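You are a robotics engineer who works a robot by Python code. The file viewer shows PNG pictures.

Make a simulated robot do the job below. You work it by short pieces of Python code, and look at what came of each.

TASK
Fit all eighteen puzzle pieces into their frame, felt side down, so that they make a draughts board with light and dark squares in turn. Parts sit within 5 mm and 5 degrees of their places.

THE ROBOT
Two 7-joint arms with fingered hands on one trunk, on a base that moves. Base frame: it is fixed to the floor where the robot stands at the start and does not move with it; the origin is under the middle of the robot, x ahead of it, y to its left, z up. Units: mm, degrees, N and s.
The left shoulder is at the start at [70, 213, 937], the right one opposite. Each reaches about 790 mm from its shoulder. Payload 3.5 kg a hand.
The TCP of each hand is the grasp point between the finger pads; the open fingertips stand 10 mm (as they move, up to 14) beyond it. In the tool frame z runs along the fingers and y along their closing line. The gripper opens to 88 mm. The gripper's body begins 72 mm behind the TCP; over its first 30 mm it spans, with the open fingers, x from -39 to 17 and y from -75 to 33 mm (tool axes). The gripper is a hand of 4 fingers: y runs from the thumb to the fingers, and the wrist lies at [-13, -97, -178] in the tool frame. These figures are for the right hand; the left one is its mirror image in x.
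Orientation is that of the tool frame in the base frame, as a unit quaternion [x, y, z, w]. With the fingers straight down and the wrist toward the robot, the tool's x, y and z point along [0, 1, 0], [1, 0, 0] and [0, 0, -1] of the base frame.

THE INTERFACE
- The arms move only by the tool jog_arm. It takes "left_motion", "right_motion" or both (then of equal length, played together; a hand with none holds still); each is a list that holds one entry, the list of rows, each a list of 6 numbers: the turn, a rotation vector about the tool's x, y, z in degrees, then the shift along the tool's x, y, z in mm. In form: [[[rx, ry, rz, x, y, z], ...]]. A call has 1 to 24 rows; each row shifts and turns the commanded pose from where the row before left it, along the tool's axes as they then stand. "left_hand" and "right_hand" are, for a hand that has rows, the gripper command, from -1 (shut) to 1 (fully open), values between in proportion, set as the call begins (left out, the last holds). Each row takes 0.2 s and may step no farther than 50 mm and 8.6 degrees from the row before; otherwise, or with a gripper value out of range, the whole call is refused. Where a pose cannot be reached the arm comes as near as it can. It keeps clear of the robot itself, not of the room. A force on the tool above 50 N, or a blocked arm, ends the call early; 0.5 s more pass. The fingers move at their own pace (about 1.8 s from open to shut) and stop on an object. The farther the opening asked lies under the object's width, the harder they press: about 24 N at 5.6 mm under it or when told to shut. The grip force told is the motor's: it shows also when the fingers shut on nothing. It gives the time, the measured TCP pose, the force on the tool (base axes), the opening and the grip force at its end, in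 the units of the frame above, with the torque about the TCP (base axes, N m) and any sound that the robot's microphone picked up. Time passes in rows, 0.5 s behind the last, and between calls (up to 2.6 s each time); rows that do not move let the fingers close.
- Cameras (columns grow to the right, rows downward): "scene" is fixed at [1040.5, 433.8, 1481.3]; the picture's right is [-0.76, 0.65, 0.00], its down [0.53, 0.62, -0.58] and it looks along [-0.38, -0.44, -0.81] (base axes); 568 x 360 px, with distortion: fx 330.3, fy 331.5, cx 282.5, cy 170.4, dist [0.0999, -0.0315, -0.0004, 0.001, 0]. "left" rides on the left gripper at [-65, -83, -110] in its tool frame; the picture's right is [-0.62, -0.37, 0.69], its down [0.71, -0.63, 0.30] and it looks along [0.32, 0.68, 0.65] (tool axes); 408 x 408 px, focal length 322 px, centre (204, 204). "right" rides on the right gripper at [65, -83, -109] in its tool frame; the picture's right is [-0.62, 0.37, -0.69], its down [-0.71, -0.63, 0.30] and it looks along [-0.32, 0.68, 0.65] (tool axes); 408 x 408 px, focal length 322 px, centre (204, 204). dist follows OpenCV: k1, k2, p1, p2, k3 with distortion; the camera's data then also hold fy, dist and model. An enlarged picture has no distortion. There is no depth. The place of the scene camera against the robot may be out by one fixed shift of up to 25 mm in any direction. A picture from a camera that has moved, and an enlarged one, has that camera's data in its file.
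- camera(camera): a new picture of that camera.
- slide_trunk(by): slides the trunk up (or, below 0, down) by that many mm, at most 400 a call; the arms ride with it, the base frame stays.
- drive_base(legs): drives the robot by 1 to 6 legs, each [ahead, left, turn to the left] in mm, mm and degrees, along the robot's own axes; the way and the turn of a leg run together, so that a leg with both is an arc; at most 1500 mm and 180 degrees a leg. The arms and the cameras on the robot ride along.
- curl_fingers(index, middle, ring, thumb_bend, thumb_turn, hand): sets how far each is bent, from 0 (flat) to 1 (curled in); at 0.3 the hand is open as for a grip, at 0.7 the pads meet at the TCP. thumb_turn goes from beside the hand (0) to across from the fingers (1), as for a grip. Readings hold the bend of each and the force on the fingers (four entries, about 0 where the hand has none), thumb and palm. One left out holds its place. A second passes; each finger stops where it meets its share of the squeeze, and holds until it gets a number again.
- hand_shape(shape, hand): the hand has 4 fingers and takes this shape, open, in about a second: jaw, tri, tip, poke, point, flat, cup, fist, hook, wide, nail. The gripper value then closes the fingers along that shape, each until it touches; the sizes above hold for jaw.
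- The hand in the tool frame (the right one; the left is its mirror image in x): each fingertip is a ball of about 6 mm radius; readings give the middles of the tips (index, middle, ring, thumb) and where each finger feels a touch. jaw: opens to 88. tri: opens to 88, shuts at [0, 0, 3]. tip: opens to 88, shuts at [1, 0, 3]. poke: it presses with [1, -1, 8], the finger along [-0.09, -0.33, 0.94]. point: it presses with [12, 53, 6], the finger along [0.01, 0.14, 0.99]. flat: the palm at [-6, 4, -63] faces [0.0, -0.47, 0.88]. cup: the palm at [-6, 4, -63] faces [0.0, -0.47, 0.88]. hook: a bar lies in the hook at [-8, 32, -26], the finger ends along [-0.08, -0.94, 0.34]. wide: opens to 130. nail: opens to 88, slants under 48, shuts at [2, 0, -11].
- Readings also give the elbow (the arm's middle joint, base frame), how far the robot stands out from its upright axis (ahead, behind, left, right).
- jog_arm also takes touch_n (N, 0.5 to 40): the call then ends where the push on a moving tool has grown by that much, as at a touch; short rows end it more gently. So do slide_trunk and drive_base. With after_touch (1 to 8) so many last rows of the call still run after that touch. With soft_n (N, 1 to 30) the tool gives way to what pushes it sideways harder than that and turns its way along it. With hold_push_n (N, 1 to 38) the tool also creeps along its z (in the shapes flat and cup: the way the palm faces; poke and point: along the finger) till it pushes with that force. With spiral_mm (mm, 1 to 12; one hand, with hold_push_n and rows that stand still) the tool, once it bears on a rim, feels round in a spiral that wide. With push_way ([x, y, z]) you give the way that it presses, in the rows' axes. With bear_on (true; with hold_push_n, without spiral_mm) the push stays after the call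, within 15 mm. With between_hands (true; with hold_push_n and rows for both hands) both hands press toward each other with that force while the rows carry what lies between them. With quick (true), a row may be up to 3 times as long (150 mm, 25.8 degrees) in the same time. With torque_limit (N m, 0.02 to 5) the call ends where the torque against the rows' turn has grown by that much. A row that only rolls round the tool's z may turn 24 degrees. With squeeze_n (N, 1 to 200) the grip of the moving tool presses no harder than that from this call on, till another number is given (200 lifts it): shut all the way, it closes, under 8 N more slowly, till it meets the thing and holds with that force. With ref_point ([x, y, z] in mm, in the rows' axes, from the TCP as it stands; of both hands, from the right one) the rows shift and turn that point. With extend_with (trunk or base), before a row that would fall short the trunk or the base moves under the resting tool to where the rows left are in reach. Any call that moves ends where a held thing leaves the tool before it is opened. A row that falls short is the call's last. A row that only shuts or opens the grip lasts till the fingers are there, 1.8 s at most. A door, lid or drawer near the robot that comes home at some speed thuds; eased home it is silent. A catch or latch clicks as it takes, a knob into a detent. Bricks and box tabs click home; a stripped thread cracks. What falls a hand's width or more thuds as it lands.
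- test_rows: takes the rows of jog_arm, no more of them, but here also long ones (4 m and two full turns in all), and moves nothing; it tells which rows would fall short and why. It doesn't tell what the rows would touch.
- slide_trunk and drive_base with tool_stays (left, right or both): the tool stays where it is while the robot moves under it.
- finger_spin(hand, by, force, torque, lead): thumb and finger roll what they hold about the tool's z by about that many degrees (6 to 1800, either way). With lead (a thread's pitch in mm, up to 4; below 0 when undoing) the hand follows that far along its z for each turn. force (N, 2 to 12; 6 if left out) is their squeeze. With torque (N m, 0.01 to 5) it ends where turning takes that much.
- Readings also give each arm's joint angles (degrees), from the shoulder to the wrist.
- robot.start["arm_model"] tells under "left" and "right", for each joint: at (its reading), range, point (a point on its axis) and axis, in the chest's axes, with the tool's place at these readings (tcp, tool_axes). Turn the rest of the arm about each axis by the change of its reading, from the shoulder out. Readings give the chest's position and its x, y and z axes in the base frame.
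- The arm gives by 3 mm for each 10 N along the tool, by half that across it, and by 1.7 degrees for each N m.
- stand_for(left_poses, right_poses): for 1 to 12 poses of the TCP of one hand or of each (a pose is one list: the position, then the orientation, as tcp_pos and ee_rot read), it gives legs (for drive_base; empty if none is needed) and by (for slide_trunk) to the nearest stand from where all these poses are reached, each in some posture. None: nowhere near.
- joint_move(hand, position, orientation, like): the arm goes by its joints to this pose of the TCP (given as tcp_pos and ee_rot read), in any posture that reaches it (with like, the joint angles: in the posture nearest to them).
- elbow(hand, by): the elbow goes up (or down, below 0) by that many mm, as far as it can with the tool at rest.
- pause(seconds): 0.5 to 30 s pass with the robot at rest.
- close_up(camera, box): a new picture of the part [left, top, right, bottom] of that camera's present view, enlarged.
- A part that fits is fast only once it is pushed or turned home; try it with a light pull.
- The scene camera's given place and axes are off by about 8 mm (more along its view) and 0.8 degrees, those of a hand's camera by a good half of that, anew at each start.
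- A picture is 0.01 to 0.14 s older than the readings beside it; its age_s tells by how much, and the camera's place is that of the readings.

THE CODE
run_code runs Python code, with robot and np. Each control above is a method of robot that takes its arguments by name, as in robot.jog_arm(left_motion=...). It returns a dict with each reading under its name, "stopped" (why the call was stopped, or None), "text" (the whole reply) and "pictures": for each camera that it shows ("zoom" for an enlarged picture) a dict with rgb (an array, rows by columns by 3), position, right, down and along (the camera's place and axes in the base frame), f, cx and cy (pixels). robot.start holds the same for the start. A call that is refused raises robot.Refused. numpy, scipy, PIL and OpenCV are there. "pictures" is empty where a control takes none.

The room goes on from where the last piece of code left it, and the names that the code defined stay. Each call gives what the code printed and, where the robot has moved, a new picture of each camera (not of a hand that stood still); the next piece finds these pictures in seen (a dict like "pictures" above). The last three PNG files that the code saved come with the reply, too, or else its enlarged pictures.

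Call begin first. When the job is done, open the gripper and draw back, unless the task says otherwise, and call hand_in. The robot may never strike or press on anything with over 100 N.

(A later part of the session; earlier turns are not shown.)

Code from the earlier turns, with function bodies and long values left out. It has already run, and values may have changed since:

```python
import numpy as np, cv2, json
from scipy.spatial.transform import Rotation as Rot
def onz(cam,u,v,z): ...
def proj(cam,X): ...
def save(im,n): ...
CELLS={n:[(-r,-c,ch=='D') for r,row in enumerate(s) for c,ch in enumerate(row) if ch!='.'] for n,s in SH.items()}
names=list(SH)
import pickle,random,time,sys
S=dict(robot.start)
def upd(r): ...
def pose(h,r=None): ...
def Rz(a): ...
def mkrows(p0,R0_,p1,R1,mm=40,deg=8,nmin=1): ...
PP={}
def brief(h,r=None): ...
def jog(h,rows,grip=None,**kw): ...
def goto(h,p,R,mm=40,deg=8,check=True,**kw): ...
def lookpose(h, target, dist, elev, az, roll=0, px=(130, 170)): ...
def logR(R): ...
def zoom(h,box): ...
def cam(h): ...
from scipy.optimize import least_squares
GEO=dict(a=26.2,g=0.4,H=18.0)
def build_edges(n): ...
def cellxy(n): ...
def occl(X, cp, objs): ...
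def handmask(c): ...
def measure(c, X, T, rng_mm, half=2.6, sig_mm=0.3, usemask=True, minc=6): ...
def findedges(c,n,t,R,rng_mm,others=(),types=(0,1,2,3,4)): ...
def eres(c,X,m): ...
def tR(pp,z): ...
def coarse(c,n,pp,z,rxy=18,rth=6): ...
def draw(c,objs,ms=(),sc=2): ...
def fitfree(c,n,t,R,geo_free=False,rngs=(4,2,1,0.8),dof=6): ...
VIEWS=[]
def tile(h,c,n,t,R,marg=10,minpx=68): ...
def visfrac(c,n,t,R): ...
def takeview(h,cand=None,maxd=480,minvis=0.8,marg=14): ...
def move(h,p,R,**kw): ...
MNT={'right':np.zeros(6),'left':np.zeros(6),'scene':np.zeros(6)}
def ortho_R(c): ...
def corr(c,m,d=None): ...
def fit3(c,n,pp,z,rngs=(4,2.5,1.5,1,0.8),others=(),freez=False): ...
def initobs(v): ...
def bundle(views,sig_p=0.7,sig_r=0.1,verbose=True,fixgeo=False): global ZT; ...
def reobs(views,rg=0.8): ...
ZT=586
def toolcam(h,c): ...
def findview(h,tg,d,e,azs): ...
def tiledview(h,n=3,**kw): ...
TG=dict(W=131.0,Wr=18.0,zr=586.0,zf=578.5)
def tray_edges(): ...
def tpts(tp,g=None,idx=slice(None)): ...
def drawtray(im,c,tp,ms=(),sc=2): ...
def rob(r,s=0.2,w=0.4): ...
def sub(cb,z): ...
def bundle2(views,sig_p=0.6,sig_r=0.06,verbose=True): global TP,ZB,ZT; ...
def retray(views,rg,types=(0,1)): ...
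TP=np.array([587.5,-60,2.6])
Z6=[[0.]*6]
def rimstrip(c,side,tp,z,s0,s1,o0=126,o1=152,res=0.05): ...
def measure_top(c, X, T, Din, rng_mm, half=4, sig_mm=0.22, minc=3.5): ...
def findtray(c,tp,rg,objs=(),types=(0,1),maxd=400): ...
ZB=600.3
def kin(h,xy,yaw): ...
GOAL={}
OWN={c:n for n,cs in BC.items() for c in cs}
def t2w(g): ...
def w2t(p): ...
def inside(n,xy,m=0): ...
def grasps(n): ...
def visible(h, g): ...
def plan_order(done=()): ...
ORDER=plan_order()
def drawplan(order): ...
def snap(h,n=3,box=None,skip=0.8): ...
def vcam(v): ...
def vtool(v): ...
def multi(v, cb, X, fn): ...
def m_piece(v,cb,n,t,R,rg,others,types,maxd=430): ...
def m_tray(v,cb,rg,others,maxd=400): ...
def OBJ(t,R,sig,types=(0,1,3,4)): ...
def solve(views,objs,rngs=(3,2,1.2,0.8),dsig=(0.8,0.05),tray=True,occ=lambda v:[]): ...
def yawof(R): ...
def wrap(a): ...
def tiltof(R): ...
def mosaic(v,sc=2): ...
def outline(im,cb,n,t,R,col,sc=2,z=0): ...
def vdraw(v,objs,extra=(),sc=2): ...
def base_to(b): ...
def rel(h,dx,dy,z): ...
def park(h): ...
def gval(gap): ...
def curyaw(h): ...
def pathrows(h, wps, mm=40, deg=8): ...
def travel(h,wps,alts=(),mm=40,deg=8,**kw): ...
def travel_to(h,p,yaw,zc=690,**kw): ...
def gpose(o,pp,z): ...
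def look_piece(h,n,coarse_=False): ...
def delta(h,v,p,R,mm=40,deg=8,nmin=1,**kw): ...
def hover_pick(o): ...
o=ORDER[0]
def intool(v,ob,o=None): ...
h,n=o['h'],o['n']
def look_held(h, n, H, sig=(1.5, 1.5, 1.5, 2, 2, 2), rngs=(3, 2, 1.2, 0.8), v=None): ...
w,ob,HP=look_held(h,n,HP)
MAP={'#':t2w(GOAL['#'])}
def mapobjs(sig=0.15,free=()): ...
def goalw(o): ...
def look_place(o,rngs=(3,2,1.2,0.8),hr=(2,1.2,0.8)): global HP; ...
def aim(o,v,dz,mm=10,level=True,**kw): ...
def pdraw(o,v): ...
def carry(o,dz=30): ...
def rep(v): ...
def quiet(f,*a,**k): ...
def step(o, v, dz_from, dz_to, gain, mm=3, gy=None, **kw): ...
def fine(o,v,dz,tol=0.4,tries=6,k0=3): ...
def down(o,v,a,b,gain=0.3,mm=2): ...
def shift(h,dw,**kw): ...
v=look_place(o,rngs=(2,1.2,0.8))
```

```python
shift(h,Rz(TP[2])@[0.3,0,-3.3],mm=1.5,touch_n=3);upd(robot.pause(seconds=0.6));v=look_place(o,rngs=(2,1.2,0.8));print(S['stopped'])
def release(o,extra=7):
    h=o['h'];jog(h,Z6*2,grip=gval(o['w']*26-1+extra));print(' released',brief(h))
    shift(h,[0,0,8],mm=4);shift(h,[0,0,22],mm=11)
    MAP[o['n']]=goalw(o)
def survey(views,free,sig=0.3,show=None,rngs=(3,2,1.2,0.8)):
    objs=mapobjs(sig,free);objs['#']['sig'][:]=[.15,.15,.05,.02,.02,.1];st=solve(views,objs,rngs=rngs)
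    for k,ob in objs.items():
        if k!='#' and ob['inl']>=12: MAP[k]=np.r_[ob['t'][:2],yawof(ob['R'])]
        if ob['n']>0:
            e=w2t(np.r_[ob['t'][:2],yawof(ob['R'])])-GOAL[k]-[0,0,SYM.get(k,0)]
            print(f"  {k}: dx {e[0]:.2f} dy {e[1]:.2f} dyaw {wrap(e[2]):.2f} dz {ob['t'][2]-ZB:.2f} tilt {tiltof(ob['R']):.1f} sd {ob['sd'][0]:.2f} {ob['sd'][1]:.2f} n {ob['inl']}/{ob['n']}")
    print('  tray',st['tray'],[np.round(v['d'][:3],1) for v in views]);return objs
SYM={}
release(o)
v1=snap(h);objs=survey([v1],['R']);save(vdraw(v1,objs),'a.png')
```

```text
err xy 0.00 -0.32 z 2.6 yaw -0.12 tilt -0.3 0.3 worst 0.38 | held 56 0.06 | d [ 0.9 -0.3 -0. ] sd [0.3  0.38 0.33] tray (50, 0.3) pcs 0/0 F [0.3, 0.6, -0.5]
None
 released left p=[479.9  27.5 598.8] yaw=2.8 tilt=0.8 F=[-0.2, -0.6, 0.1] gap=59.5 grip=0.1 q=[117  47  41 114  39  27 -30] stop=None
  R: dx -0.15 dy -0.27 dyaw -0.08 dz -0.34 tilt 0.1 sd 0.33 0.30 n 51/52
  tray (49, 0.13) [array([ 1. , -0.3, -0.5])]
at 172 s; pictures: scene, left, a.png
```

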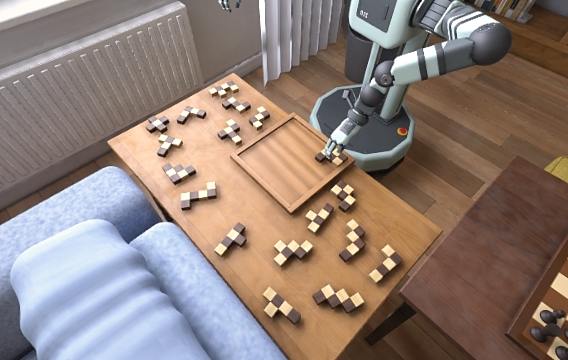

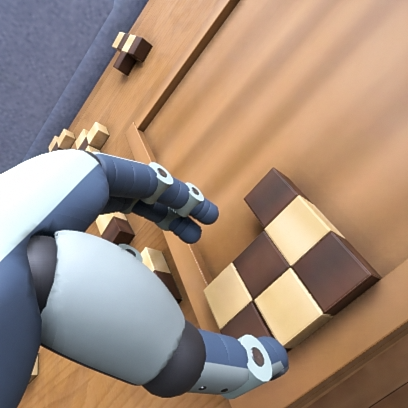

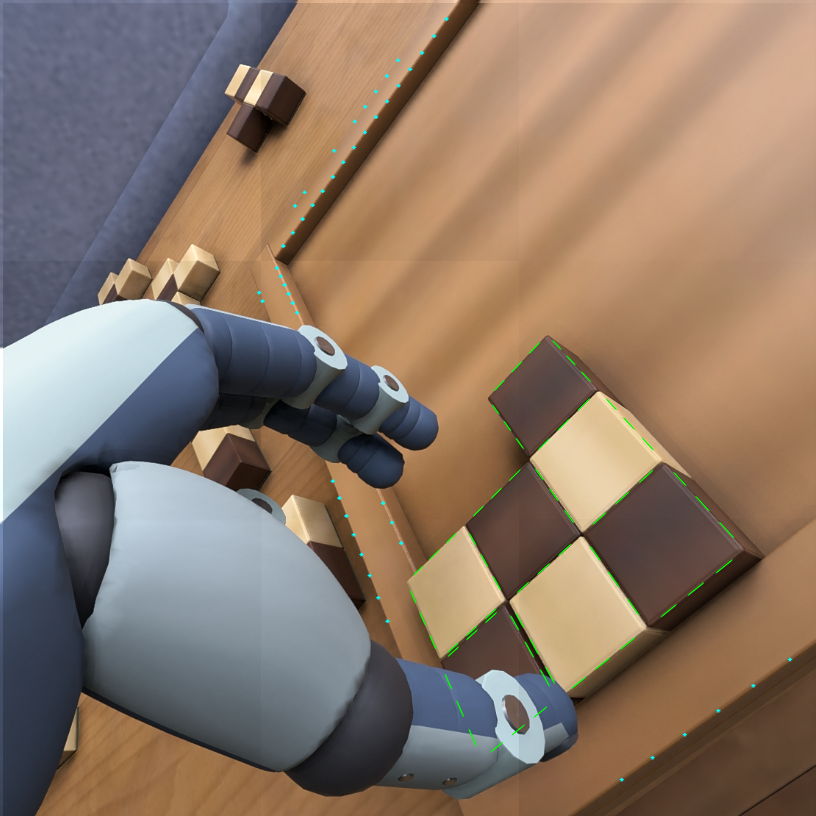

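```python
def topview(h,txy,d=210,az=0,elev=89,px=(150,140)):
    tg=np.r_[t2w(np.r_[txy,0])[:2],ZB];p,R=lookpose(h,tg,d,elev,az,px=px)
    low=min((p+R@[0,y,9])[2] for y in(-45,45));assert low>ZB+15,low
    move(h,p,R);v=snap(h);return v,tg
shift(h,[0,0,50],mm=25)
v2,tg=topview('left',[-108,112],az=-20)
objs=survey([v2],['R']);uv,_=proj(vcam(v2),tg);z=zoom(h,[uv[0]-50,uv[1]-50,uv[0]+50,uv[1]+50])
cb=vcam(v2);zc=dict(z);zc.update({q:cb[q] for q in('position','right','down','along')})
def trayortho(cs,ctr,half,z,res):
    xs=np.arange(ctr[0]+half,ctr[0]-half,-res);ys=np.arange(ctr[1]+half,ctr[1]-half,-res);X,Y=np.meshgrid(xs,ys,indexing='ij')
    xy=np.stack([X,Y],-1)@Rz(TP[2])[:2,:2].T+TP[:2];Pn=np.concatenate([xy,np.full(X.shape+(1,),z)],-1)
    out=np.zeros(X.shape+(3,),np.uint8);best=np.full(X.shape,-1.0)
    for c in cs:
        uv,dep=proj(c,Pn);m=np.minimum(uv.min(-1),407-uv.max(-1));m[dep<=0]=-1;im=cv2.remap(c['rgb'],uv[...,0].astype(np.float32),uv[...,1].astype(np.float32),cv2.INTER_CUBIC);s=(m>best)&(m>=0);out[s]=im[s];best[s]=m[s]
    for k in range(-5,6):
        for j in range(-5,6):
            cv2.drawMarker(out,(int(round((ctr[1]+half-26*j)/res)),int(round((ctr[0]+half-26*k)/res))),(0,255,0),cv2.MARKER_CROSS,9,1)
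    return out
print(w2t(np.r_[cb['position'][:2],0]),cb['position'][2])
save(trayortho([zc],[-108,112],32,ZB,0.0625),'a.png');save(vdraw(v2,objs),'b.png')
```

```text
#: dx -0.01 dy 0.01 dyaw -0.00 dz 0.00 tilt 0.0 sd 0.13 0.13 n 6/6
  R: dx -0.71 dy -0.75 dyaw -0.01 dz 0.29 tilt 0.1 sd 0.19 0.17 n 50/53
  tray (54, 0.2) [array([-0.1,  0.2,  0.2])]
[-108.53120739  116.16707935   -2.76665143] 800.4644419865917
at 175 s; pictures: scene, left, a.png, b.png
```

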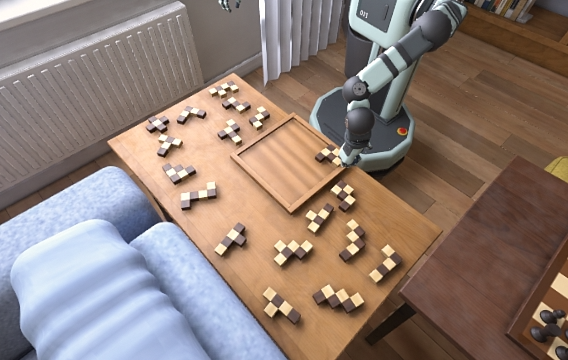

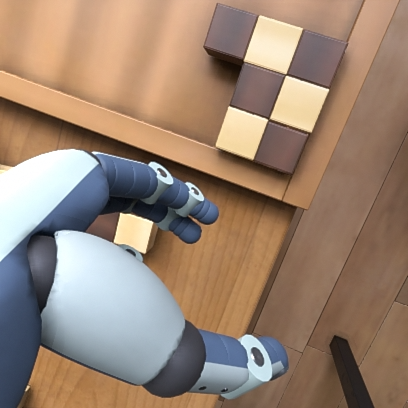

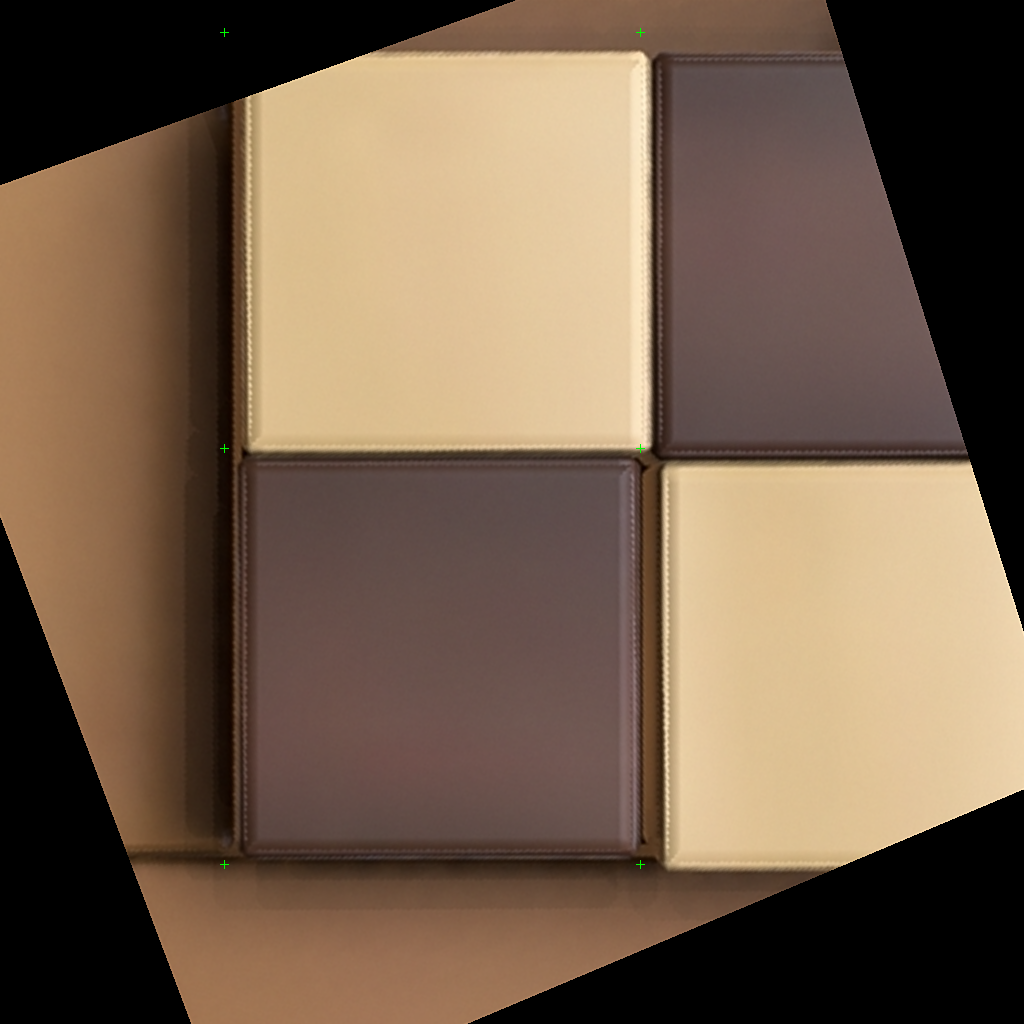

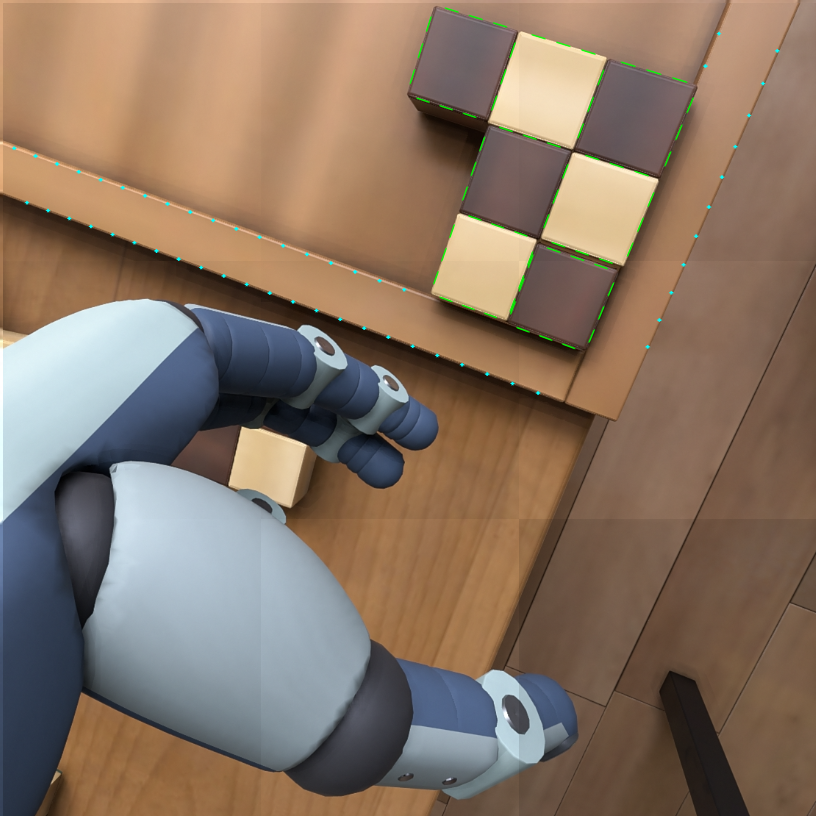

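```python
_m_tray=m_tray
def m_tray(v,cb,rg,others,maxd=340):
    if v.get('notray'): return np.zeros((0,3)),np.zeros((0,3))
    X,N=_m_tray(v,cb,rg,others,maxd)
    if len(X)==0: return X,N
    l=(X[:,:2]-TP[:2])@Rz(TP[2])[:2,:2];c=(cb['position'][:2]-TP[:2])@Rz(TP[2])[:2,:2];ax=np.abs(l).argmax(1)
    tn=np.abs((l-c)[np.arange(len(l)),ax])/(cb['position'][2]-TG['zr']);k=tn<1.2
    return X[k],N[k]
GEO.update(g=0.55)
OLD=[]
for i,w in enumerate(VIEWS):
    cc=corr(w['c'],MNT[w['h']]);tl=list(w['tiles'].values())+list(w.get('grid',[]))
    for z in tl: handmask(z)
    OLD.append(dict(h=w['h'],c=w['c'],cc=cc,tiles=tl,d=w['d'].copy(),notray=i<24))
PP['R']=np.array([509.0,323.9,-27.5]);PP['N']=np.array([628.0,368.3,-2.1]);PP['J']=np.array([582.3,-387,1.3])
t0=time.time()
objs={k:OBJ(*tR(PP[k],ZT),[3,3,.02,.01,.01,2]) for k in names if k!='K'};objs['#']=OBJ(*tR(MAP['#'],ZB),[1,1,.05,.01,.01,.1])
st=solve(OLD[:23]+OLD[24:],objs,rngs=(2,1.2,0.8),dsig=(0.5,0.04));print(st,time.time()-t0)
LM={}
for k,ob in objs.items():
    pp=np.r_[ob['t'][:2],yawof(ob['R'])];print(k,np.round(pp,2),np.round(pp-(PP[k] if k!='#' else MAP[k]),2),ob['inl'],ob['n'],round(ob['med'],2),np.round(ob['sd'][:2],2))
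    if k not in '#R': PP[k]=pp;LM[k]=pp
print(w2t(np.r_[objs['#']['t'][:2],0]))
for hh in('left','right'): print(hh,np.mean([w['d'] for w in OLD if w['h']==hh],0).round(2),np.std([w['d'] for w in OLD if w['h']==hh],0).round(2))
```

```text
{'tray': (433, 0.2)} 3.9595956802368164
A [916.25 267.45  10.15] [ 0.09  0.11 -0.04] 242 257 0.06 [0.13 0.11]
B [905.53  47.03  14.77] [0.2  0.04 0.01] 152 155 0.07 [0.15 0.12]
C [ 900.89 -135.64  -29.8 ] [-0.01 -0.11  0.01] 403 410 0.09 [0.11 0.1 ]
D [ 906.26 -251.93   -1.18] [ 0.09 -0.09  0.02] 420 440 0.09 [0.11 0.1 ]
E [ 871.96 -376.14   31.26] [-0.02 -0.13 -0.05] 193 195 0.1 [0.12 0.11]
F [ 854.51 -481.25    5.79] [-0.08 -0.13 -0.  ] 117 121 0.09 [0.14 0.14]
G [ 738.89 -452.89   29.35] [-0.12 -0.46  0.02] 45 48 0.08 [0.18 0.25]
H [ 675.49 -287.44   -2.09] [-0.06 -0.02  0.03] 413 433 0.1 [0.09 0.08]
I [ 555.25 -279.24   -3.02] [-0.04 -0.05 -0.02] 158 171 0.08 [0.09 0.07]
J [ 582.32 -385.81    1.32] [0.02 1.19 0.02] 63 68 0.07 [0.12 0.13]
L [791.38 348.31 -10.02] [0.03 0.06 0.02] 329 342 0.09 [0.11 0.1 ]
M [800.54 179.98   5.32] [ 0.05  0.04 -0.  ] 544 585 0.11 [0.1  0.09]
N [628.19 368.24  -2.06] [ 0.19 -0.06  0.04] 63 64 0.13 [0.13 0.14]
O [645.1  267.96  -2.41] [0.04 0.07 0.01] 341 363 0.12 [0.1  0.09]
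P [670.67 154.98  12.18] [0.13 0.07 0.02] 265 281 0.09 [0.1  0.08]
Q [556.81 146.92   5.82] [0.05 0.07 0.01] 381 391 0.09 [0.09 0.07]
R [508.81 324.37 -27.52] [-0.19  0.47 -0.02] 82 85 0.09 [0.12 0.13]
# [464.2   50.29   2.78] [ 0.19 -0.19  0.01] 54 65 0.13 [0.1 0.1]
[-116.82397433  116.80213223   -2.76665143]
left [-0.03  0.04  0.04  0.   -0.    0.  ] [0.48 0.53 0.38 0.02 0.02 0.03]
right [ 0.01 -0.06  0.06 -0.   -0.   -0.  ] [0.58 0.51 0.34 0.02 0.02 0.03]
at 175 s; pictures: none, as the robot has not moved
```

```python
def lmobjs(): return {k:OBJ(*tR(pp,ZT),[.25,.25,.1,.02,.02,.15]) for k,pp in LM.items()}
def mapobjs(sig=0.15,free=()):
    d={k:OBJ(*tR(pp,ZB),([2,2,1.5,1.5,1.5,2] if k in free else [sig,sig,.05,.02,.02,sig])) for k,pp in MAP.items()};d.update(lmobjs());return d
MAP['#']=t2w(np.array([-116.9,116.8,0]))
def survey(views,free=(),sig=0.3,rngs=(3,2,1.2,0.8),update=True,verbose=True):
    objs=mapobjs(sig,free);objs['#']['sig'][:]=[.15,.15,.05,.02,.02,.1];st=solve(views,objs,rngs=rngs,dsig=(0.6,0.04))
    for k in MAP:
        ob=objs[k]
        if update and k!='#' and ob['inl']>=10: MAP[k]=np.r_[ob['t'][:2],yawof(ob['R'])]
        if ob['n']>0 and verbose:
            e=w2t(np.r_[ob['t'][:2],yawof(ob['R'])])-GOAL[k]-[0,0,SYM.get(k,0)]
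            print(f"  {k}: dx {e[0]:.2f} dy {e[1]:.2f} dyaw {wrap(e[2]):.2f} dz {ob['t'][2]-ZB:.2f} tilt {tiltof(ob['R']):.1f} sd {ob['sd'][0]:.2f} {ob['sd'][1]:.2f} n {ob['inl']}/{ob['n']}")
    print('  tray',st['tray'],'lm',{k:objs[k]['inl'] for k in LM if objs[k]['n']},[np.round(v['d'][:3],1) for v in views]);return objs
for vv in(v1,v2):
    vv['d']=np.zeros(6);survey([vv],['R'],update=False)
survey([v1,v2],update=True);
```

```text
R: dx -0.57 dy -0.43 dyaw -0.08 dz -0.09 tilt 0.1 sd 0.39 0.30 n 51/52
  tray (22, 0.24) lm {'P': 12, 'Q': 5} [array([ 0.5, -0.4, -0.2])]
  #: dx 0.08 dy -0.14 dyaw -0.00 dz 0.00 tilt 0.0 sd 0.13 0.13 n 6/6
  R: dx -0.60 dy -0.85 dyaw 0.01 dz 0.52 tilt 0.2 sd 0.16 0.16 n 50/54
  tray (54, 0.17) lm {'Q': 6} [array([-0. ,  0.1,  0.5])]
  #: dx 0.07 dy -0.12 dyaw -0.00 dz 0.00 tilt 0.0 sd 0.12 0.13 n 6/6
  R: dx -0.68 dy -0.70 dyaw -0.04 dz 0.01 tilt 0.0 sd 0.12 0.11 n 101/105
  tray (77, 0.2) lm {'P': 12, 'Q': 11} [array([ 0.4, -0.7, -0.1]), array([-0.1,  0.2,  0. ])]
at 175 s; pictures: none, as the robot has not moved
```

```python
def zoomat(v,txy,z,half=34):
    cb=vcam(v);uv,_=proj(cb,np.r_[t2w(np.r_[txy,0])[:2],z]);uv=np.clip(uv,half,408-half);zz=zoom(v['h'],[uv[0]-half,uv[1]-half,uv[0]+half,uv[1]+half]);zz.update({q:cb[q] for q in('position','right','down','along')});return zz
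v3,tg=topview('left',[-85,129],d=190,az=-20,px=(120,130))
objs=survey([v3],update=False);print(w2t(np.r_[vcam(v3)['position'][:2],0]),vcam(v3)['position'][2])
a=trayortho([zoomat(v3,[-74,129],596)],[-74,129],16,591.7,0.04);b=trayortho([zoomat(v3,[-104,129],596)],[-104,129],16,591.7,0.04)
save(np.hstack([a,b]),'a.png')
```

```text
#: dx 0.18 dy -0.13 dyaw 0.00 dz -0.00 tilt 0.0 sd 0.14 0.14 n 3/6
  R: dx -0.89 dy -0.77 dyaw -0.12 dz 0.00 tilt 0.0 sd 0.17 0.15 n 21/26
  tray (48, 0.21) lm {'N': 10, 'P': 5, 'Q': 25} [array([ 1. , -0.1,  0.2])]
[-85.00270485 134.76557931  -2.76665143] 780.314139821806
at 176 s; pictures: scene, left, a.png
```

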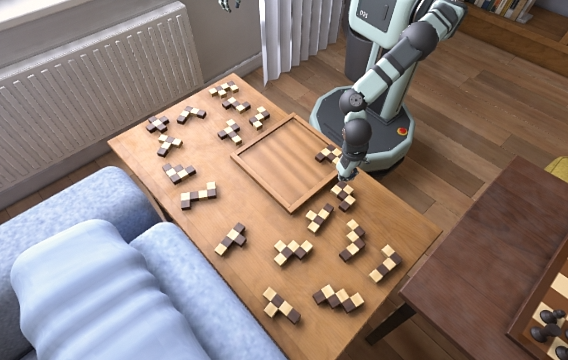

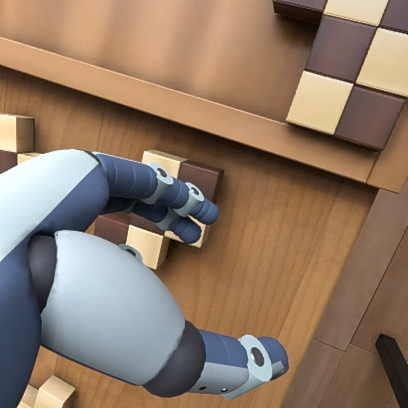

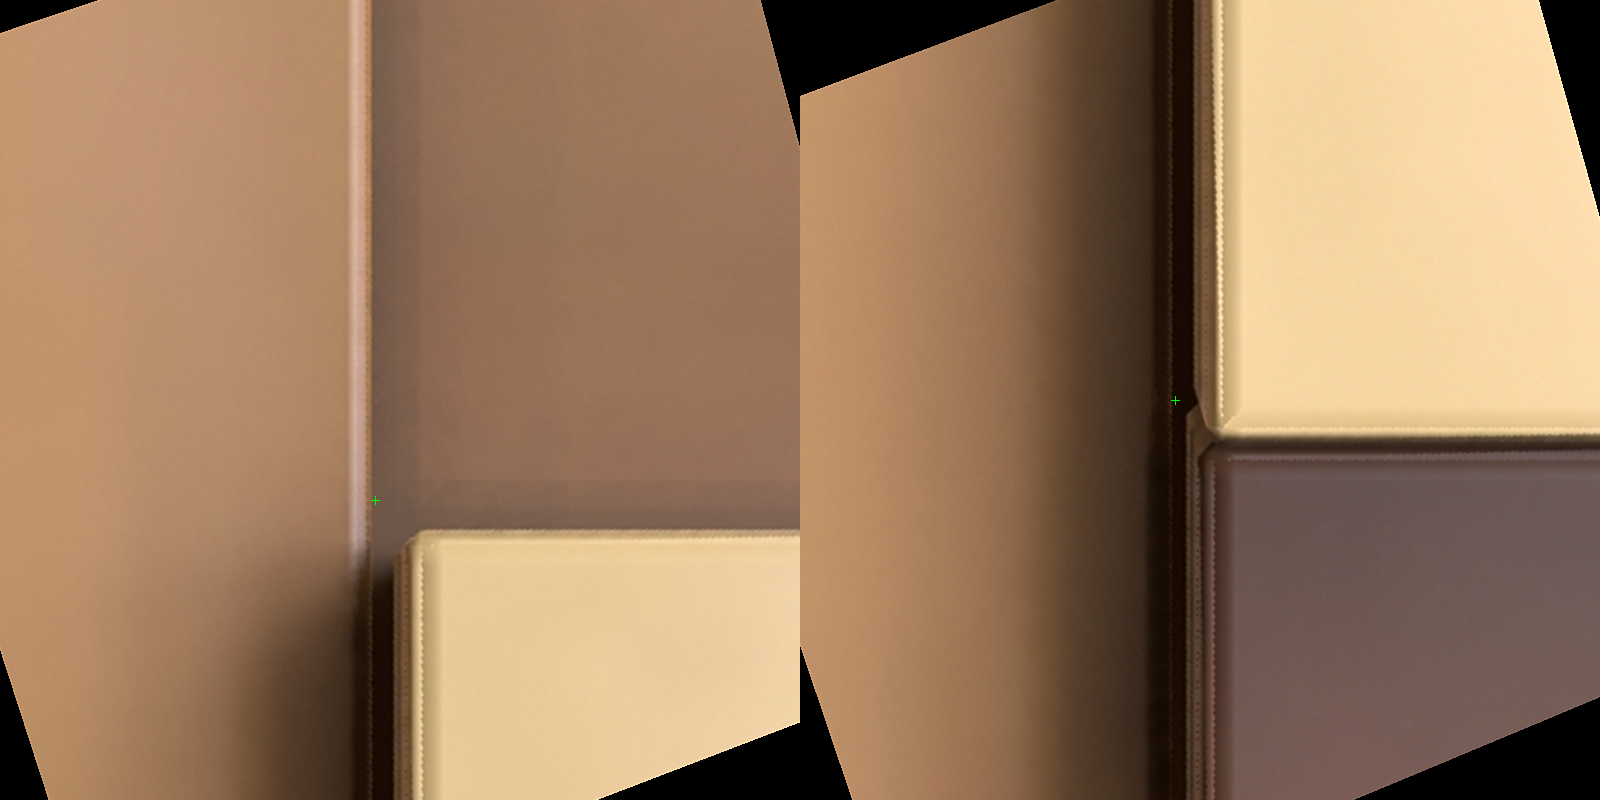

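```python
EDG=[]
for (i,j),n_ in OWN.items():
    for d in[(1,0),(0,1),(-1,0),(0,-1)]:
        m_=OWN.get((i+d[0],j+d[1]),'rim')
        if m_=='rim' or (m_!=n_ and d in[(1,0),(0,1)]):
            for s in(-.45,.45): EDG.append((n_,m_,np.array(d,float),(np.array([i,j])-4.5+0.5*np.array(d)+s*np.array([-d[1],d[0]]))*26))
def dev(k): 
    e=w2t(MAP[k])-GOAL[k]-[0,0,SYM.get(k,0)];e[2]=wrap(e[2]);return e
def gaps(D):
    out=[]
    for a,b,d,p in EDG:
        def u(k):
            if k=='rim' or k not in D: return 0.
            r=p-GOAL[k][:2];return d@(D[k][:2]+np.radians(D[k][2])*np.array([-r[1],r[0]]))
        out.append((0.65 if b=='rim' else 1.0)+u(b)-u(a))
    return np.array(out)
def targets(skip=()):
    fixed={k:dev(k) for k in MAP if k not in skip};fr=[k for k in names if k not in fixed]
    mk=lambda x:dict(fixed,**{k:x[3*i:3*i+3] for i,k in enumerate(fr)})
    g0=gaps(mk(np.zeros(3*len(fr))));J=np.array([gaps(mk(e))-g0 for e in np.eye(3*len(fr))]).T
    s=least_squares(lambda x:np.r_[np.exp(-(g0+J@x)/0.8),0.02*x],np.zeros(3*len(fr)));D=mk(s.x);return D,g0+J@s.x
def settarget(o):
    n=o['n'];D,g=targets([n]);o['adj']=D[n];SYM[n]=o['sym']
    mine=[(round(float(x),2),a if b==n else b) for x,(a,b,d,p) in zip(g,EDG) if n in(a,b) and (a if b==n else b) in list(MAP)+['rim']]
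    print(n,'target',np.round(D[n],2),'min gap to placed',min(mine) if mine else None,'min gap left',round(min(x for x,(a,b,d,p) in zip(g,EDG) if not(a in MAP and (b in MAP or b=='rim'))),2))
def look_place(o,rngs=(3,2,1.2,0.8),hr=(2,1.2,0.8)):
    global HP
    h,n=o['h'],o['n'];v=snap(h,3);w,ob,HP=look_held(h,n,HP,sig=(.7,.7,.5,1,1,1),rngs=hr,v=v)
    def held(v): p,R=vtool(v);return [(n,p+R@HP[0],R@HP[1])]
    objs=mapobjs();st=solve([v],objs,rngs=rngs,occ=held,dsig=(0.6,0.04));_,t,R=held(v)[0];G=goalw(o)
    e=np.r_[Rz(TP[2])[:2,:2].T@(t[:2]-G[:2]),t[2]-ZB,wrap(yawof(R)-G[2])];tl=Rz(TP[2]).T@np.degrees(logR(R@Rz(yawof(R)).T))
    Cw=np.c_[cellxy(n),np.zeros(len(CELLS[n]))];worst=np.abs(((Cw+[0,0,-12])@R.T+t-(Cw@Rz(G[2]).T+np.r_[G[:2],0]))[:,:2]@Rz(TP[2])[:2,:2]).max()
    v.update(e=e,tl=tl,worst=worst,objs=objs,held=(t,R),hob=ob,st=st)
    print(f" xy {e[0]:5.2f} {e[1]:5.2f} z {e[2]:4.1f} yaw {e[3]:5.2f} tilt {tl[0]:4.1f} {tl[1]:4.1f} w {worst:.2f}|held {ob['inl']}/{ob['n']}|d {np.round(v['d'][:3],1)} sd {v['sd'][:2].max():.2f} tray {st['tray'][0]} pcs {sum(objs[k]['inl'] for k in MAP)}/{sum(objs[k]['n'] for k in MAP)} lm {sum(objs[k]['inl'] for k in LM)} F {S[h+'_ft_force']}")
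    if ob['inl']<0.6*ob['n'] or ob['inl']<12 or np.abs(v['d'][:3]).max()>2.6: raise RuntimeError('poor fit')
    return v
def pick(o,sq=11,depth=1.5):
    global HP
    h,n=o['h'],o['n'];LM.pop(n,None);v,ob=hover_pick(o)
    if ob['inl']<0.7*ob['n'] or ob['n']<20: save(vdraw(v,{n:ob}),'a.png');raise RuntimeError('poor piece fit')
    p,R=gpose(o,PP[n],ob['t'][2]+13);delta(h,v,p,R,mm=10)
    v,ob=look_piece(h,n);pp=np.r_[ob['t'][:2],yawof(ob['R'])];e1=intool(v,ob,o)
    p,R=gpose(o,pp,ob['t'][2]-depth);r=delta(h,v,p,R,mm=4,touch_n=3)
    if r['stopped']: raise RuntimeError(r['stopped'])
    for k in range(3):
        v,ob=look_piece(h,n);e=intool(v,ob,o)[0]
        if abs(e[2]+depth)<0.5 and np.abs(e[:2]).max()<1.2: break
        jog(h,[[0,0,0,*[float(x) for x in 0.6*(e+[0,0,depth])]]])
    p,R=vtool(v);HP=(R.T@(ob['t']-p),R.T@ob['R'])
    jog(h,Z6*3,grip=-1,squeeze_n=sq);w,ob,HP=look_held(h,n,HP,sig=(2,3,.7,1,1,3),rngs=(4.5,3,2,1.2,0.8));e2=intool(w,ob,o)
    jog(h,[[0,0,0,0,0,-4]]*4);w,ob,HP=look_held(h,n,HP,sig=(1,1,.7,2,2,2));e3=intool(w,ob,o)
    print(' before',e,'gripped',*e2,'lifted',*e3,ob['inl'],ob['n'],S[h+'_finger forces'],S[h+'_finger_gap'])
    save(vdraw(w,{n:ob}),'a.png')
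    if abs(e3[0][2]+depth)>2 or np.abs(e3[1]).max()>5 or ob['inl']<0.6*ob['n']: raise RuntimeError('poor grip')
def rise(h,z=700):
    p=pose(h)[0]
    if p[2]<z-5: travel(h,[(np.r_[p[:2],z],curyaw(h))],mm=30)
def park(h):
    travel_to(h,rel(h,440,-340,770),0,zc=730)
park('left')
o=ORDER[1];h,n=o['h'],o['n'];pick(o);print(brief(h))
```

```text
E seen [ 871.6 -375.3   31.3] 588.8 was [ 872.  -376.1   31.3] n 49 49 0.05
 before [-0.26  0.81 -1.11] gripped [-0.21 -0.15 -1.22] [0.47 0.02 0.6 ] lifted [-0.13 -0.59 -1.55] [ 0.46 -1.67  0.94] 50 50 [4.6, 5.1, 0.0, 0.0, 9.8, 0.0] 22.4
right p=[ 882.5 -371.   604.4] yaw=121.2 tilt=0.4 F=[0.5, -0.4, -0.4] gap=22.4 grip=10.9 q=[ 108   27   24   59   21  -76 -152] stop=None
at 191 s; pictures: scene, right, left, a.png
```

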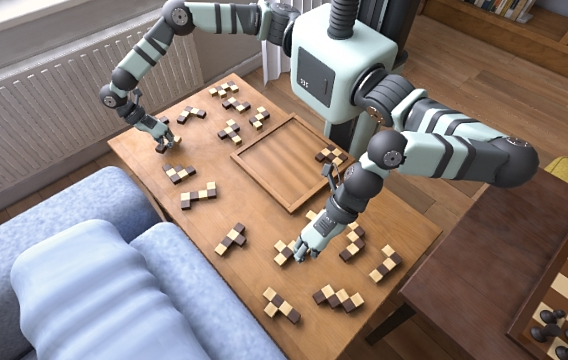

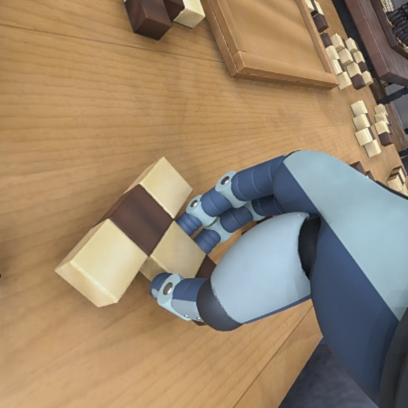

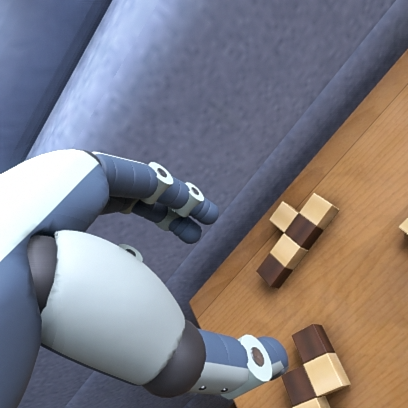

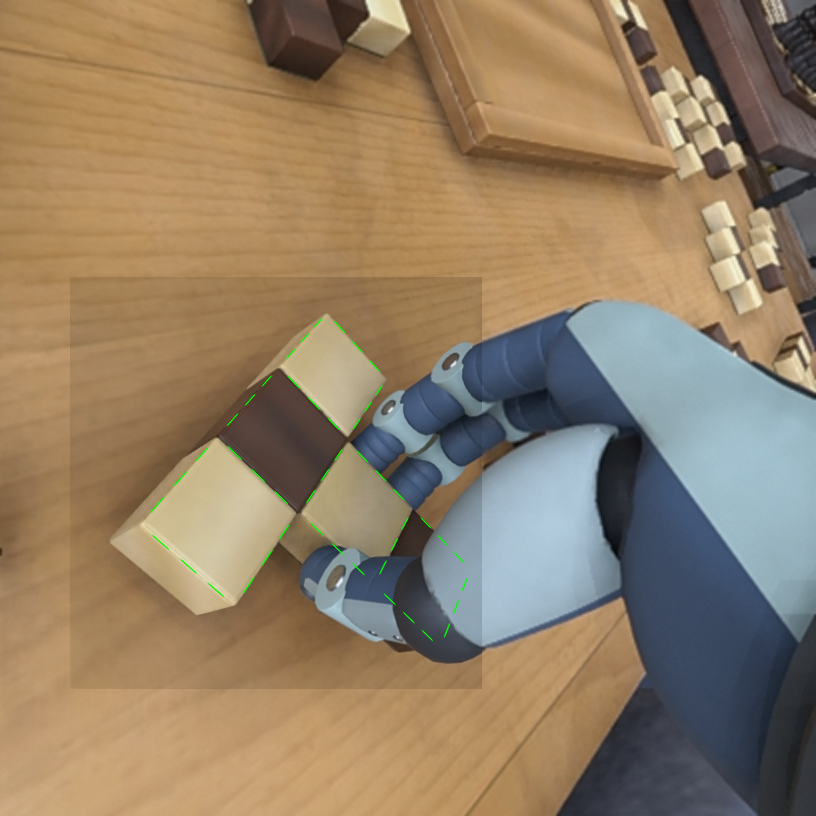

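```python
p0=pose(h)[0];travel(h,[(np.r_[p0[:2],625],curyaw(h))],mm=10);travel(h,[(np.r_[p0[:2],680],curyaw(h))],mm=25)
base_to([0,0])
travel('left',[(rel('left',430,-440,800),60),(rel('left',430,-440,800),140)]);c3=cam('left');save(cv2.resize(c3['rgb'],None,fx=2,fy=2),'a.png')
print(brief('left'));park('left');print(S['stands out'],S['left_elbow'])
```

```text
left p=[431.2 441.7 801.2] yaw=140.2 tilt=0.1 F=[-0.2, 0.6, -0.2] gap=59.5 grip=0.1 q=[137   7 -12  78  74 -64  60] stop=None
[637.0, 265.0, 409.0, 419.0] [152.0, 281.0, 1164.4]
at 205 s; pictures: scene, right, left, a.png
```

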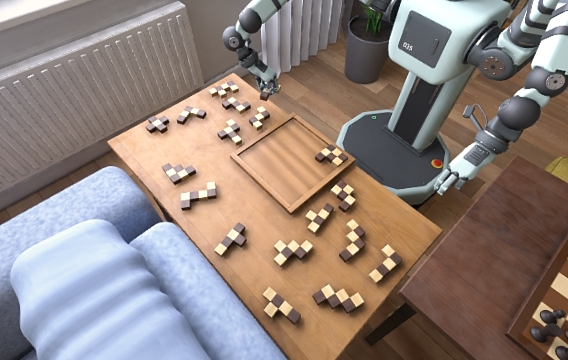

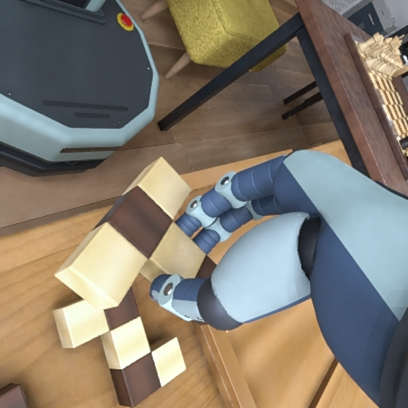

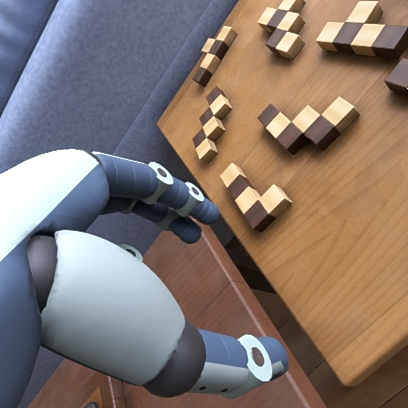

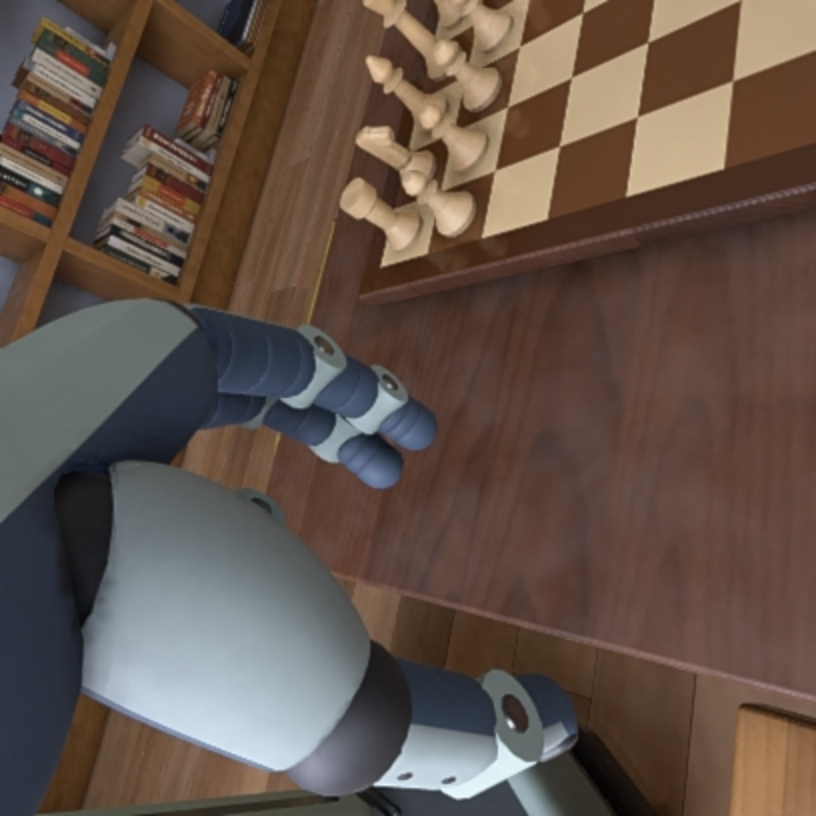

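```python
cr=corr(seen['right'],MNT['right']);print('leg',onz(cr,165,127,0),'stool',onz(cr,168,77,0),onz(cr,143,17,0))
def carry(o,dz=30):
    h=o['h'];p0=pose(h)[0]
    if p0[2]<670: travel(h,[(np.r_[p0[:2],680],curyaw(h))],mm=15)
    base_to([o['b2'][0],min(o['b2'][1],80)]);settarget(o);G=goalw(o);Rt=Rz(G[2])@HP[1].T;p=np.r_[G[:2],ZB+dz]-Rt@HP[0]
    y=np.degrees(np.arctan2(Rt[1,1],Rt[0,1]));travel_to(h,p,o['yq']+wrap(y-o['yq']),zc=680,mm=25,deg=7);print(brief(h))
    return look_place(o,hr=(3,2,1.2,0.8))
v=carry(o)
def align(o,v,dz=30,to=20):
    step(o,v,dz,to+1,1.0,mm=5);v=look_place(o)
    step(o,v,to+1,to,0.5);v=look_place(o)
    if v['worst']>0.9: step(o,v,to,to,0.4);v=look_place(o)
    return v
v=align(o,v);save(pdraw(o,v),'a.png')
```

```text
leg [101.11974145 462.04186679   0.        ] stool [-118.37238562  580.63029377    0.        ] [-383.59303165  563.86308258    0.        ]
E target [ 0.1  -0.48  0.02] min gap to placed (0.73, 'R') min gap left 0.63
right p=[496.8 -55.3 627.7] yaw=3.6 tilt=0.1 F=[-0.8, -0.2, -0.4] gap=20.9 grip=11.8 q=[113  30  54 108  50  24 -20] stop=None
 xy  1.62  0.99 z 27.8 yaw -0.30 tilt -1.5  0.1 w 1.69|held 50/50|d [1.2 0.1 0.1] sd 0.19 tray 49 pcs 28/31 lm 12 F [-0.8, -0.2, -0.4]
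 xy -0.96  0.49 z 22.3 yaw  0.23 tilt -0.8 -0.0 w 1.02|held 50/51|d [-0.2 -0.5  0.1] sd 0.19 tray 48 pcs 26/29 lm 3 F [-0.2, 0.4, -0.7]
 xy -1.04  0.37 z 20.7 yaw  0.17 tilt -0.1 -0.0 w 1.08|held 49/50|d [ 0.8 -1.1  0. ] sd 0.19 tray 48 pcs 25/30 lm 5 F [0.6, 0.3, -1.3]
 xy -0.37  0.48 z 20.1 yaw -0.07 tilt -0.0 -0.1 w 0.51|held 47/50|d [-0.  -0.3 -0. ] sd 0.19 tray 47 pcs 26/30 lm 4 F [-0.6, -0.7, 0.0]
at 213 s; pictures: scene, right, left, a.png
```

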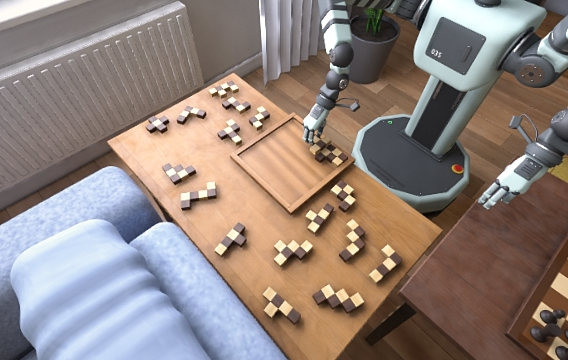

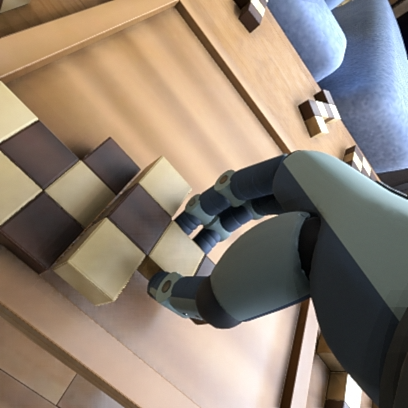

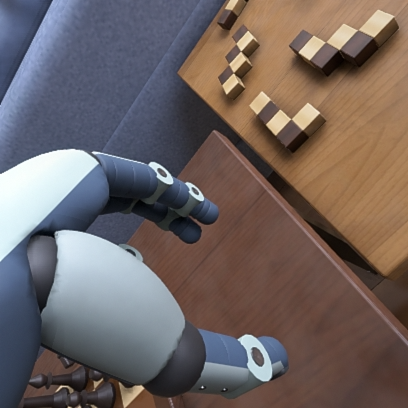

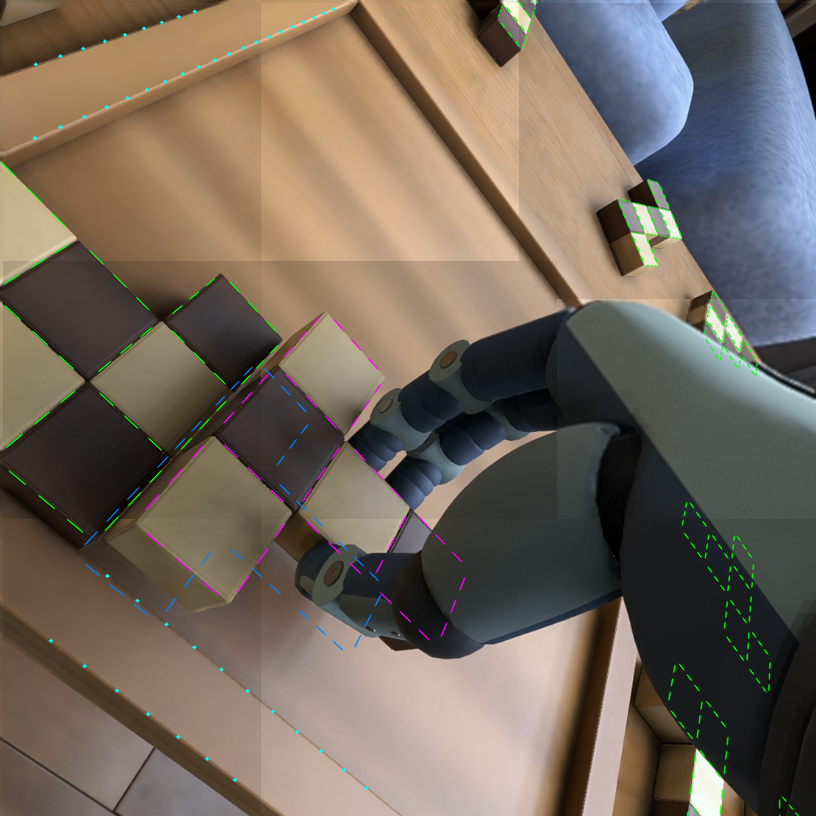

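```python
def approach_off(o):
    n=o['n'];D={k:dev(k) for k in MAP if k!=n};idx=[i for i,(a,b,d,p) in enumerate(EDG) if n in(a,b) and (a if b==n else b) in list(D)+['rim']]
    if not idx: return np.zeros(3),9
    f=lambda x:gaps(dict(D,**{n:o['adj']+x}))[idx]
    s=least_squares(lambda x:np.r_[np.exp(-f(x)/0.7),0.12*x[:2],0.3*x[2]],np.zeros(3),bounds=([-1.2,-1.2,-.5],[1.2,1.2,.5]));return s.x,f(s.x).min()
def retarget(o,v,adj):
    # move the aim by the change of target, keeping the correction state
    d=adj-o['adj'];o['adj']=adj;t,R=v['held'];p0,R0_=vtool(v);dR=Rz(d[2])
    delta(o['h'],v,t+Rz(TP[2])@np.r_[d[:2],0]+dR@(p0-t),dR@R0_,mm=1);return look_place(o,rngs=(2.5,1.5,0.8))
def zrelease(o,v):
    p,R=vtool(v);t=v['held'][0];low=t[2]-p[2]+8.4+0.3   # fingertips' lowest point under the piece's top
    b=o['blk']&(set(MAP)|{'rim'})
    return low+1.2 if b-{'rim'} else (max(1.0,low-8.5+0.9) if b else 1.0)
def insert(o,v,dz=20,useoff=True):
    tgt=o['adj'].copy();o['tgt']=tgt;off,mg=approach_off(o);zr=zrelease(o,v);print(' approach offset',np.round(off,2),'gap',round(mg,2),'release at',round(zr,1))
    if useoff and np.abs(off[:2]).max()>0.15: v=retarget(o,v,tgt+off)
    if v['worst']>0.7: v=fine(o,v,dz,tol=0.6,tries=3)
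    for z in ([13,zr] if zr>8 else [13,5.5,zr]):
        if z>dz-0.5: continue
        v=down(o,v,dz,z);dz=z
        if v['bad']: o['dz']=dz;return v,False
    o['dz']=dz
    if np.abs(o['adj']-tgt).max()>0: v=retarget(o,v,tgt)
    return fine(o,v,dz),True
def after(o,v=None,az=None):
    h,n=o['h'],o['n'];v1=snap(h);vs=[v1];shift(h,[0,0,40],mm=20)
    y=curyaw(h);s=1 if h=='right' else -1;tg=np.r_[MAP[n][:2],ZB];best=None
    for a in sorted(np.arange(-20,121,20)*s,key=lambda a:abs(a-y)):
        for el in(80,70):
            p,R=lookpose(h,tg,260,el,a,px=(125,190));p0,R0_=pose(h)
            if min((p+R@[0,yy,9])[2] for yy in(-45,45))<ZB+25: continue
            if 'every row is in reach' in robot.test_rows(**{h+'_motion':[mkrows(p0,R0_,p,R)]})['text']: best=(p,R);break
        if best: break
    if best: goto(h,*best,check=False);vs.append(snap(h))
    objs=survey(vs,[n]);save(vdraw(vs[-1],{k:objs[k] for k in MAP}),'b.png')
    if 'tgt' in o: print('  landed minus target',np.round(dev(n)-o['tgt'],2),'last look',np.round(v['e'][[0,1,3]],2) if v else '')
    return vs,objs
v,ok=insert(o,v);save(pdraw(o,v),'a.png')
if ok: release(o);vs,objs=after(o,v)
```

```text
approach offset [ 1.07 -1.2  -0.05] gap 1.82 release at 1.0
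 xy -0.59  0.38 z 20.6 yaw  0.26 tilt  0.0  0.5 w 0.77|held 47/50|d [ 0.2 -0.5 -0.3] sd 0.18 tray 45 pcs 28/35 lm 5 F [0.1, -0.1, -1.3]
 xy -0.61  0.33 z 20.6 yaw  0.24 tilt  0.1  0.6 w 0.80|held 49/51|d [ 0.2 -0.4 -0.3] sd 0.18 tray 45 pcs 28/36 lm 5 F [0.1, 0.0, -0.3]
 xy -0.41  0.66 z 20.0 yaw -0.08 tilt -0.0  0.3 w 0.69|held 50/51|d [ 0.9 -0.5 -0.1] sd 0.19 tray 45 pcs 25/29 lm 6 F [0.4, -0.3, -0.6]
 xy -0.26 -0.02 z 20.0 yaw -0.06 tilt -0.0  0.3 w 0.35|held 48/50|d [ 0.7 -0.6  0.2] sd 0.18 tray 45 pcs 32/38 lm 6 F [-0.8, -0.3, -0.6]
 xy  0.04 -0.74 z 13.1 yaw  0.01 tilt -0.1  0.5 w 0.77|held 50/51|d [ 0.1  0.  -0.4] sd 0.19 tray 38 pcs 24/29 lm 3 F [-0.3, 0.5, 0.2]
 xy  0.41 -0.59 z  5.5 yaw  0.04 tilt -0.0 -0.0 w 0.61|held 41/44|d [0.1 0.6 1.2] sd 0.19 tray 33 pcs 27/31 lm 1 F [0.1, -0.4, -0.3]
 xy  0.32 -0.05 z  1.0 yaw  0.07 tilt -0.2 -0.0 w 0.38|held 42/45|d [ 0.5 -0.6  1. ] sd 0.19 tray 30 pcs 31/34 lm 2 F [0.1, 1.8, -0.1]
 xy  0.70  0.40 z  1.2 yaw  0.02 tilt -1.9 -0.2 w 0.76|held 30/38|d [ 0.1 -0.4  0.6] sd 0.19 tray 29 pcs 29/34 lm 2 F [0.8, -0.1, -0.7]
 xy -0.49  0.14 z  0.4 yaw  0.04 tilt -1.0  0.1 w 0.52|held 39/46|d [ 0.4 -0.9 -0.4] sd 0.20 tray 31 pcs 29/33 lm 1 F [0.7, 0.8, 0.5]
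 xy  0.38 -1.14 z  1.1 yaw  0.20 tilt  0.7 -0.1 w 1.08|held 43/47|d [-0.2  0.4 -0.5] sd 0.19 tray 32 pcs 31/33 lm 1 F [0.5, -0.1, -0.8]
 xy  0.60 -0.42 z  0.6 yaw  0.02 tilt -0.6 -0.3 w 0.68|held 37/45|d [-0.2 -0.1  0.4] sd 0.19 tray 32 pcs 31/33 lm 1 F [-0.7, 1.0, 0.0]
 xy -0.23 -0.28 z  0.7 yaw -0.07 tilt -1.4 -0.1 w 0.62|held 37/44|d [ 0.8 -0.7  0.3] sd 0.19 tray 33 pcs 30/33 lm 1 F [0.3, 0.2, 0.5]
 xy -0.67 -0.72 z  0.7 yaw  0.07 tilt  0.2  0.4 w 0.76|held 41/46|d [0.3 0.2 0. ] sd 0.19 tray 33 pcs 32/33 lm 0 F [0.2, 0.0, 0.1]
 xy -0.67 -0.64 z  0.7 yaw  0.09 tilt -0.0  0.3 w 0.76|held 42/45|d [0.2 0.3 0. ] sd 0.19 tray 33 pcs 32/33 lm 0 F [0.1, 0.7, 0.1]
 released right p=[495.1 -56.3 599.6] yaw=3.6 tilt=4.5 F=[-0.5, -0.1, -0.2] gap=33.2 grip=0.1 q=[108  34  54 108  42  26 -24] stop=None
  R: dx -0.67 dy -0.45 dyaw 0.02 dz 0.00 tilt 0.0 sd 0.11 0.11 n 64/68
  E: dx -0.63 dy -0.74 dyaw 0.18 dz -0.04 tilt 0.7 sd 0.13 0.13 n 73/73
  tray (105, 0.12) lm {'I': 17, 'Q': 13} [array([-0.2,  0.3, -0.5]), array([ 0.1, -0.1,  1.1])]
  landed minus target [-0.73 -0.27  0.16] last look [-0.67 -0.64  0.09]
at 227 s; pictures: scene, right, a.png, b.png
```

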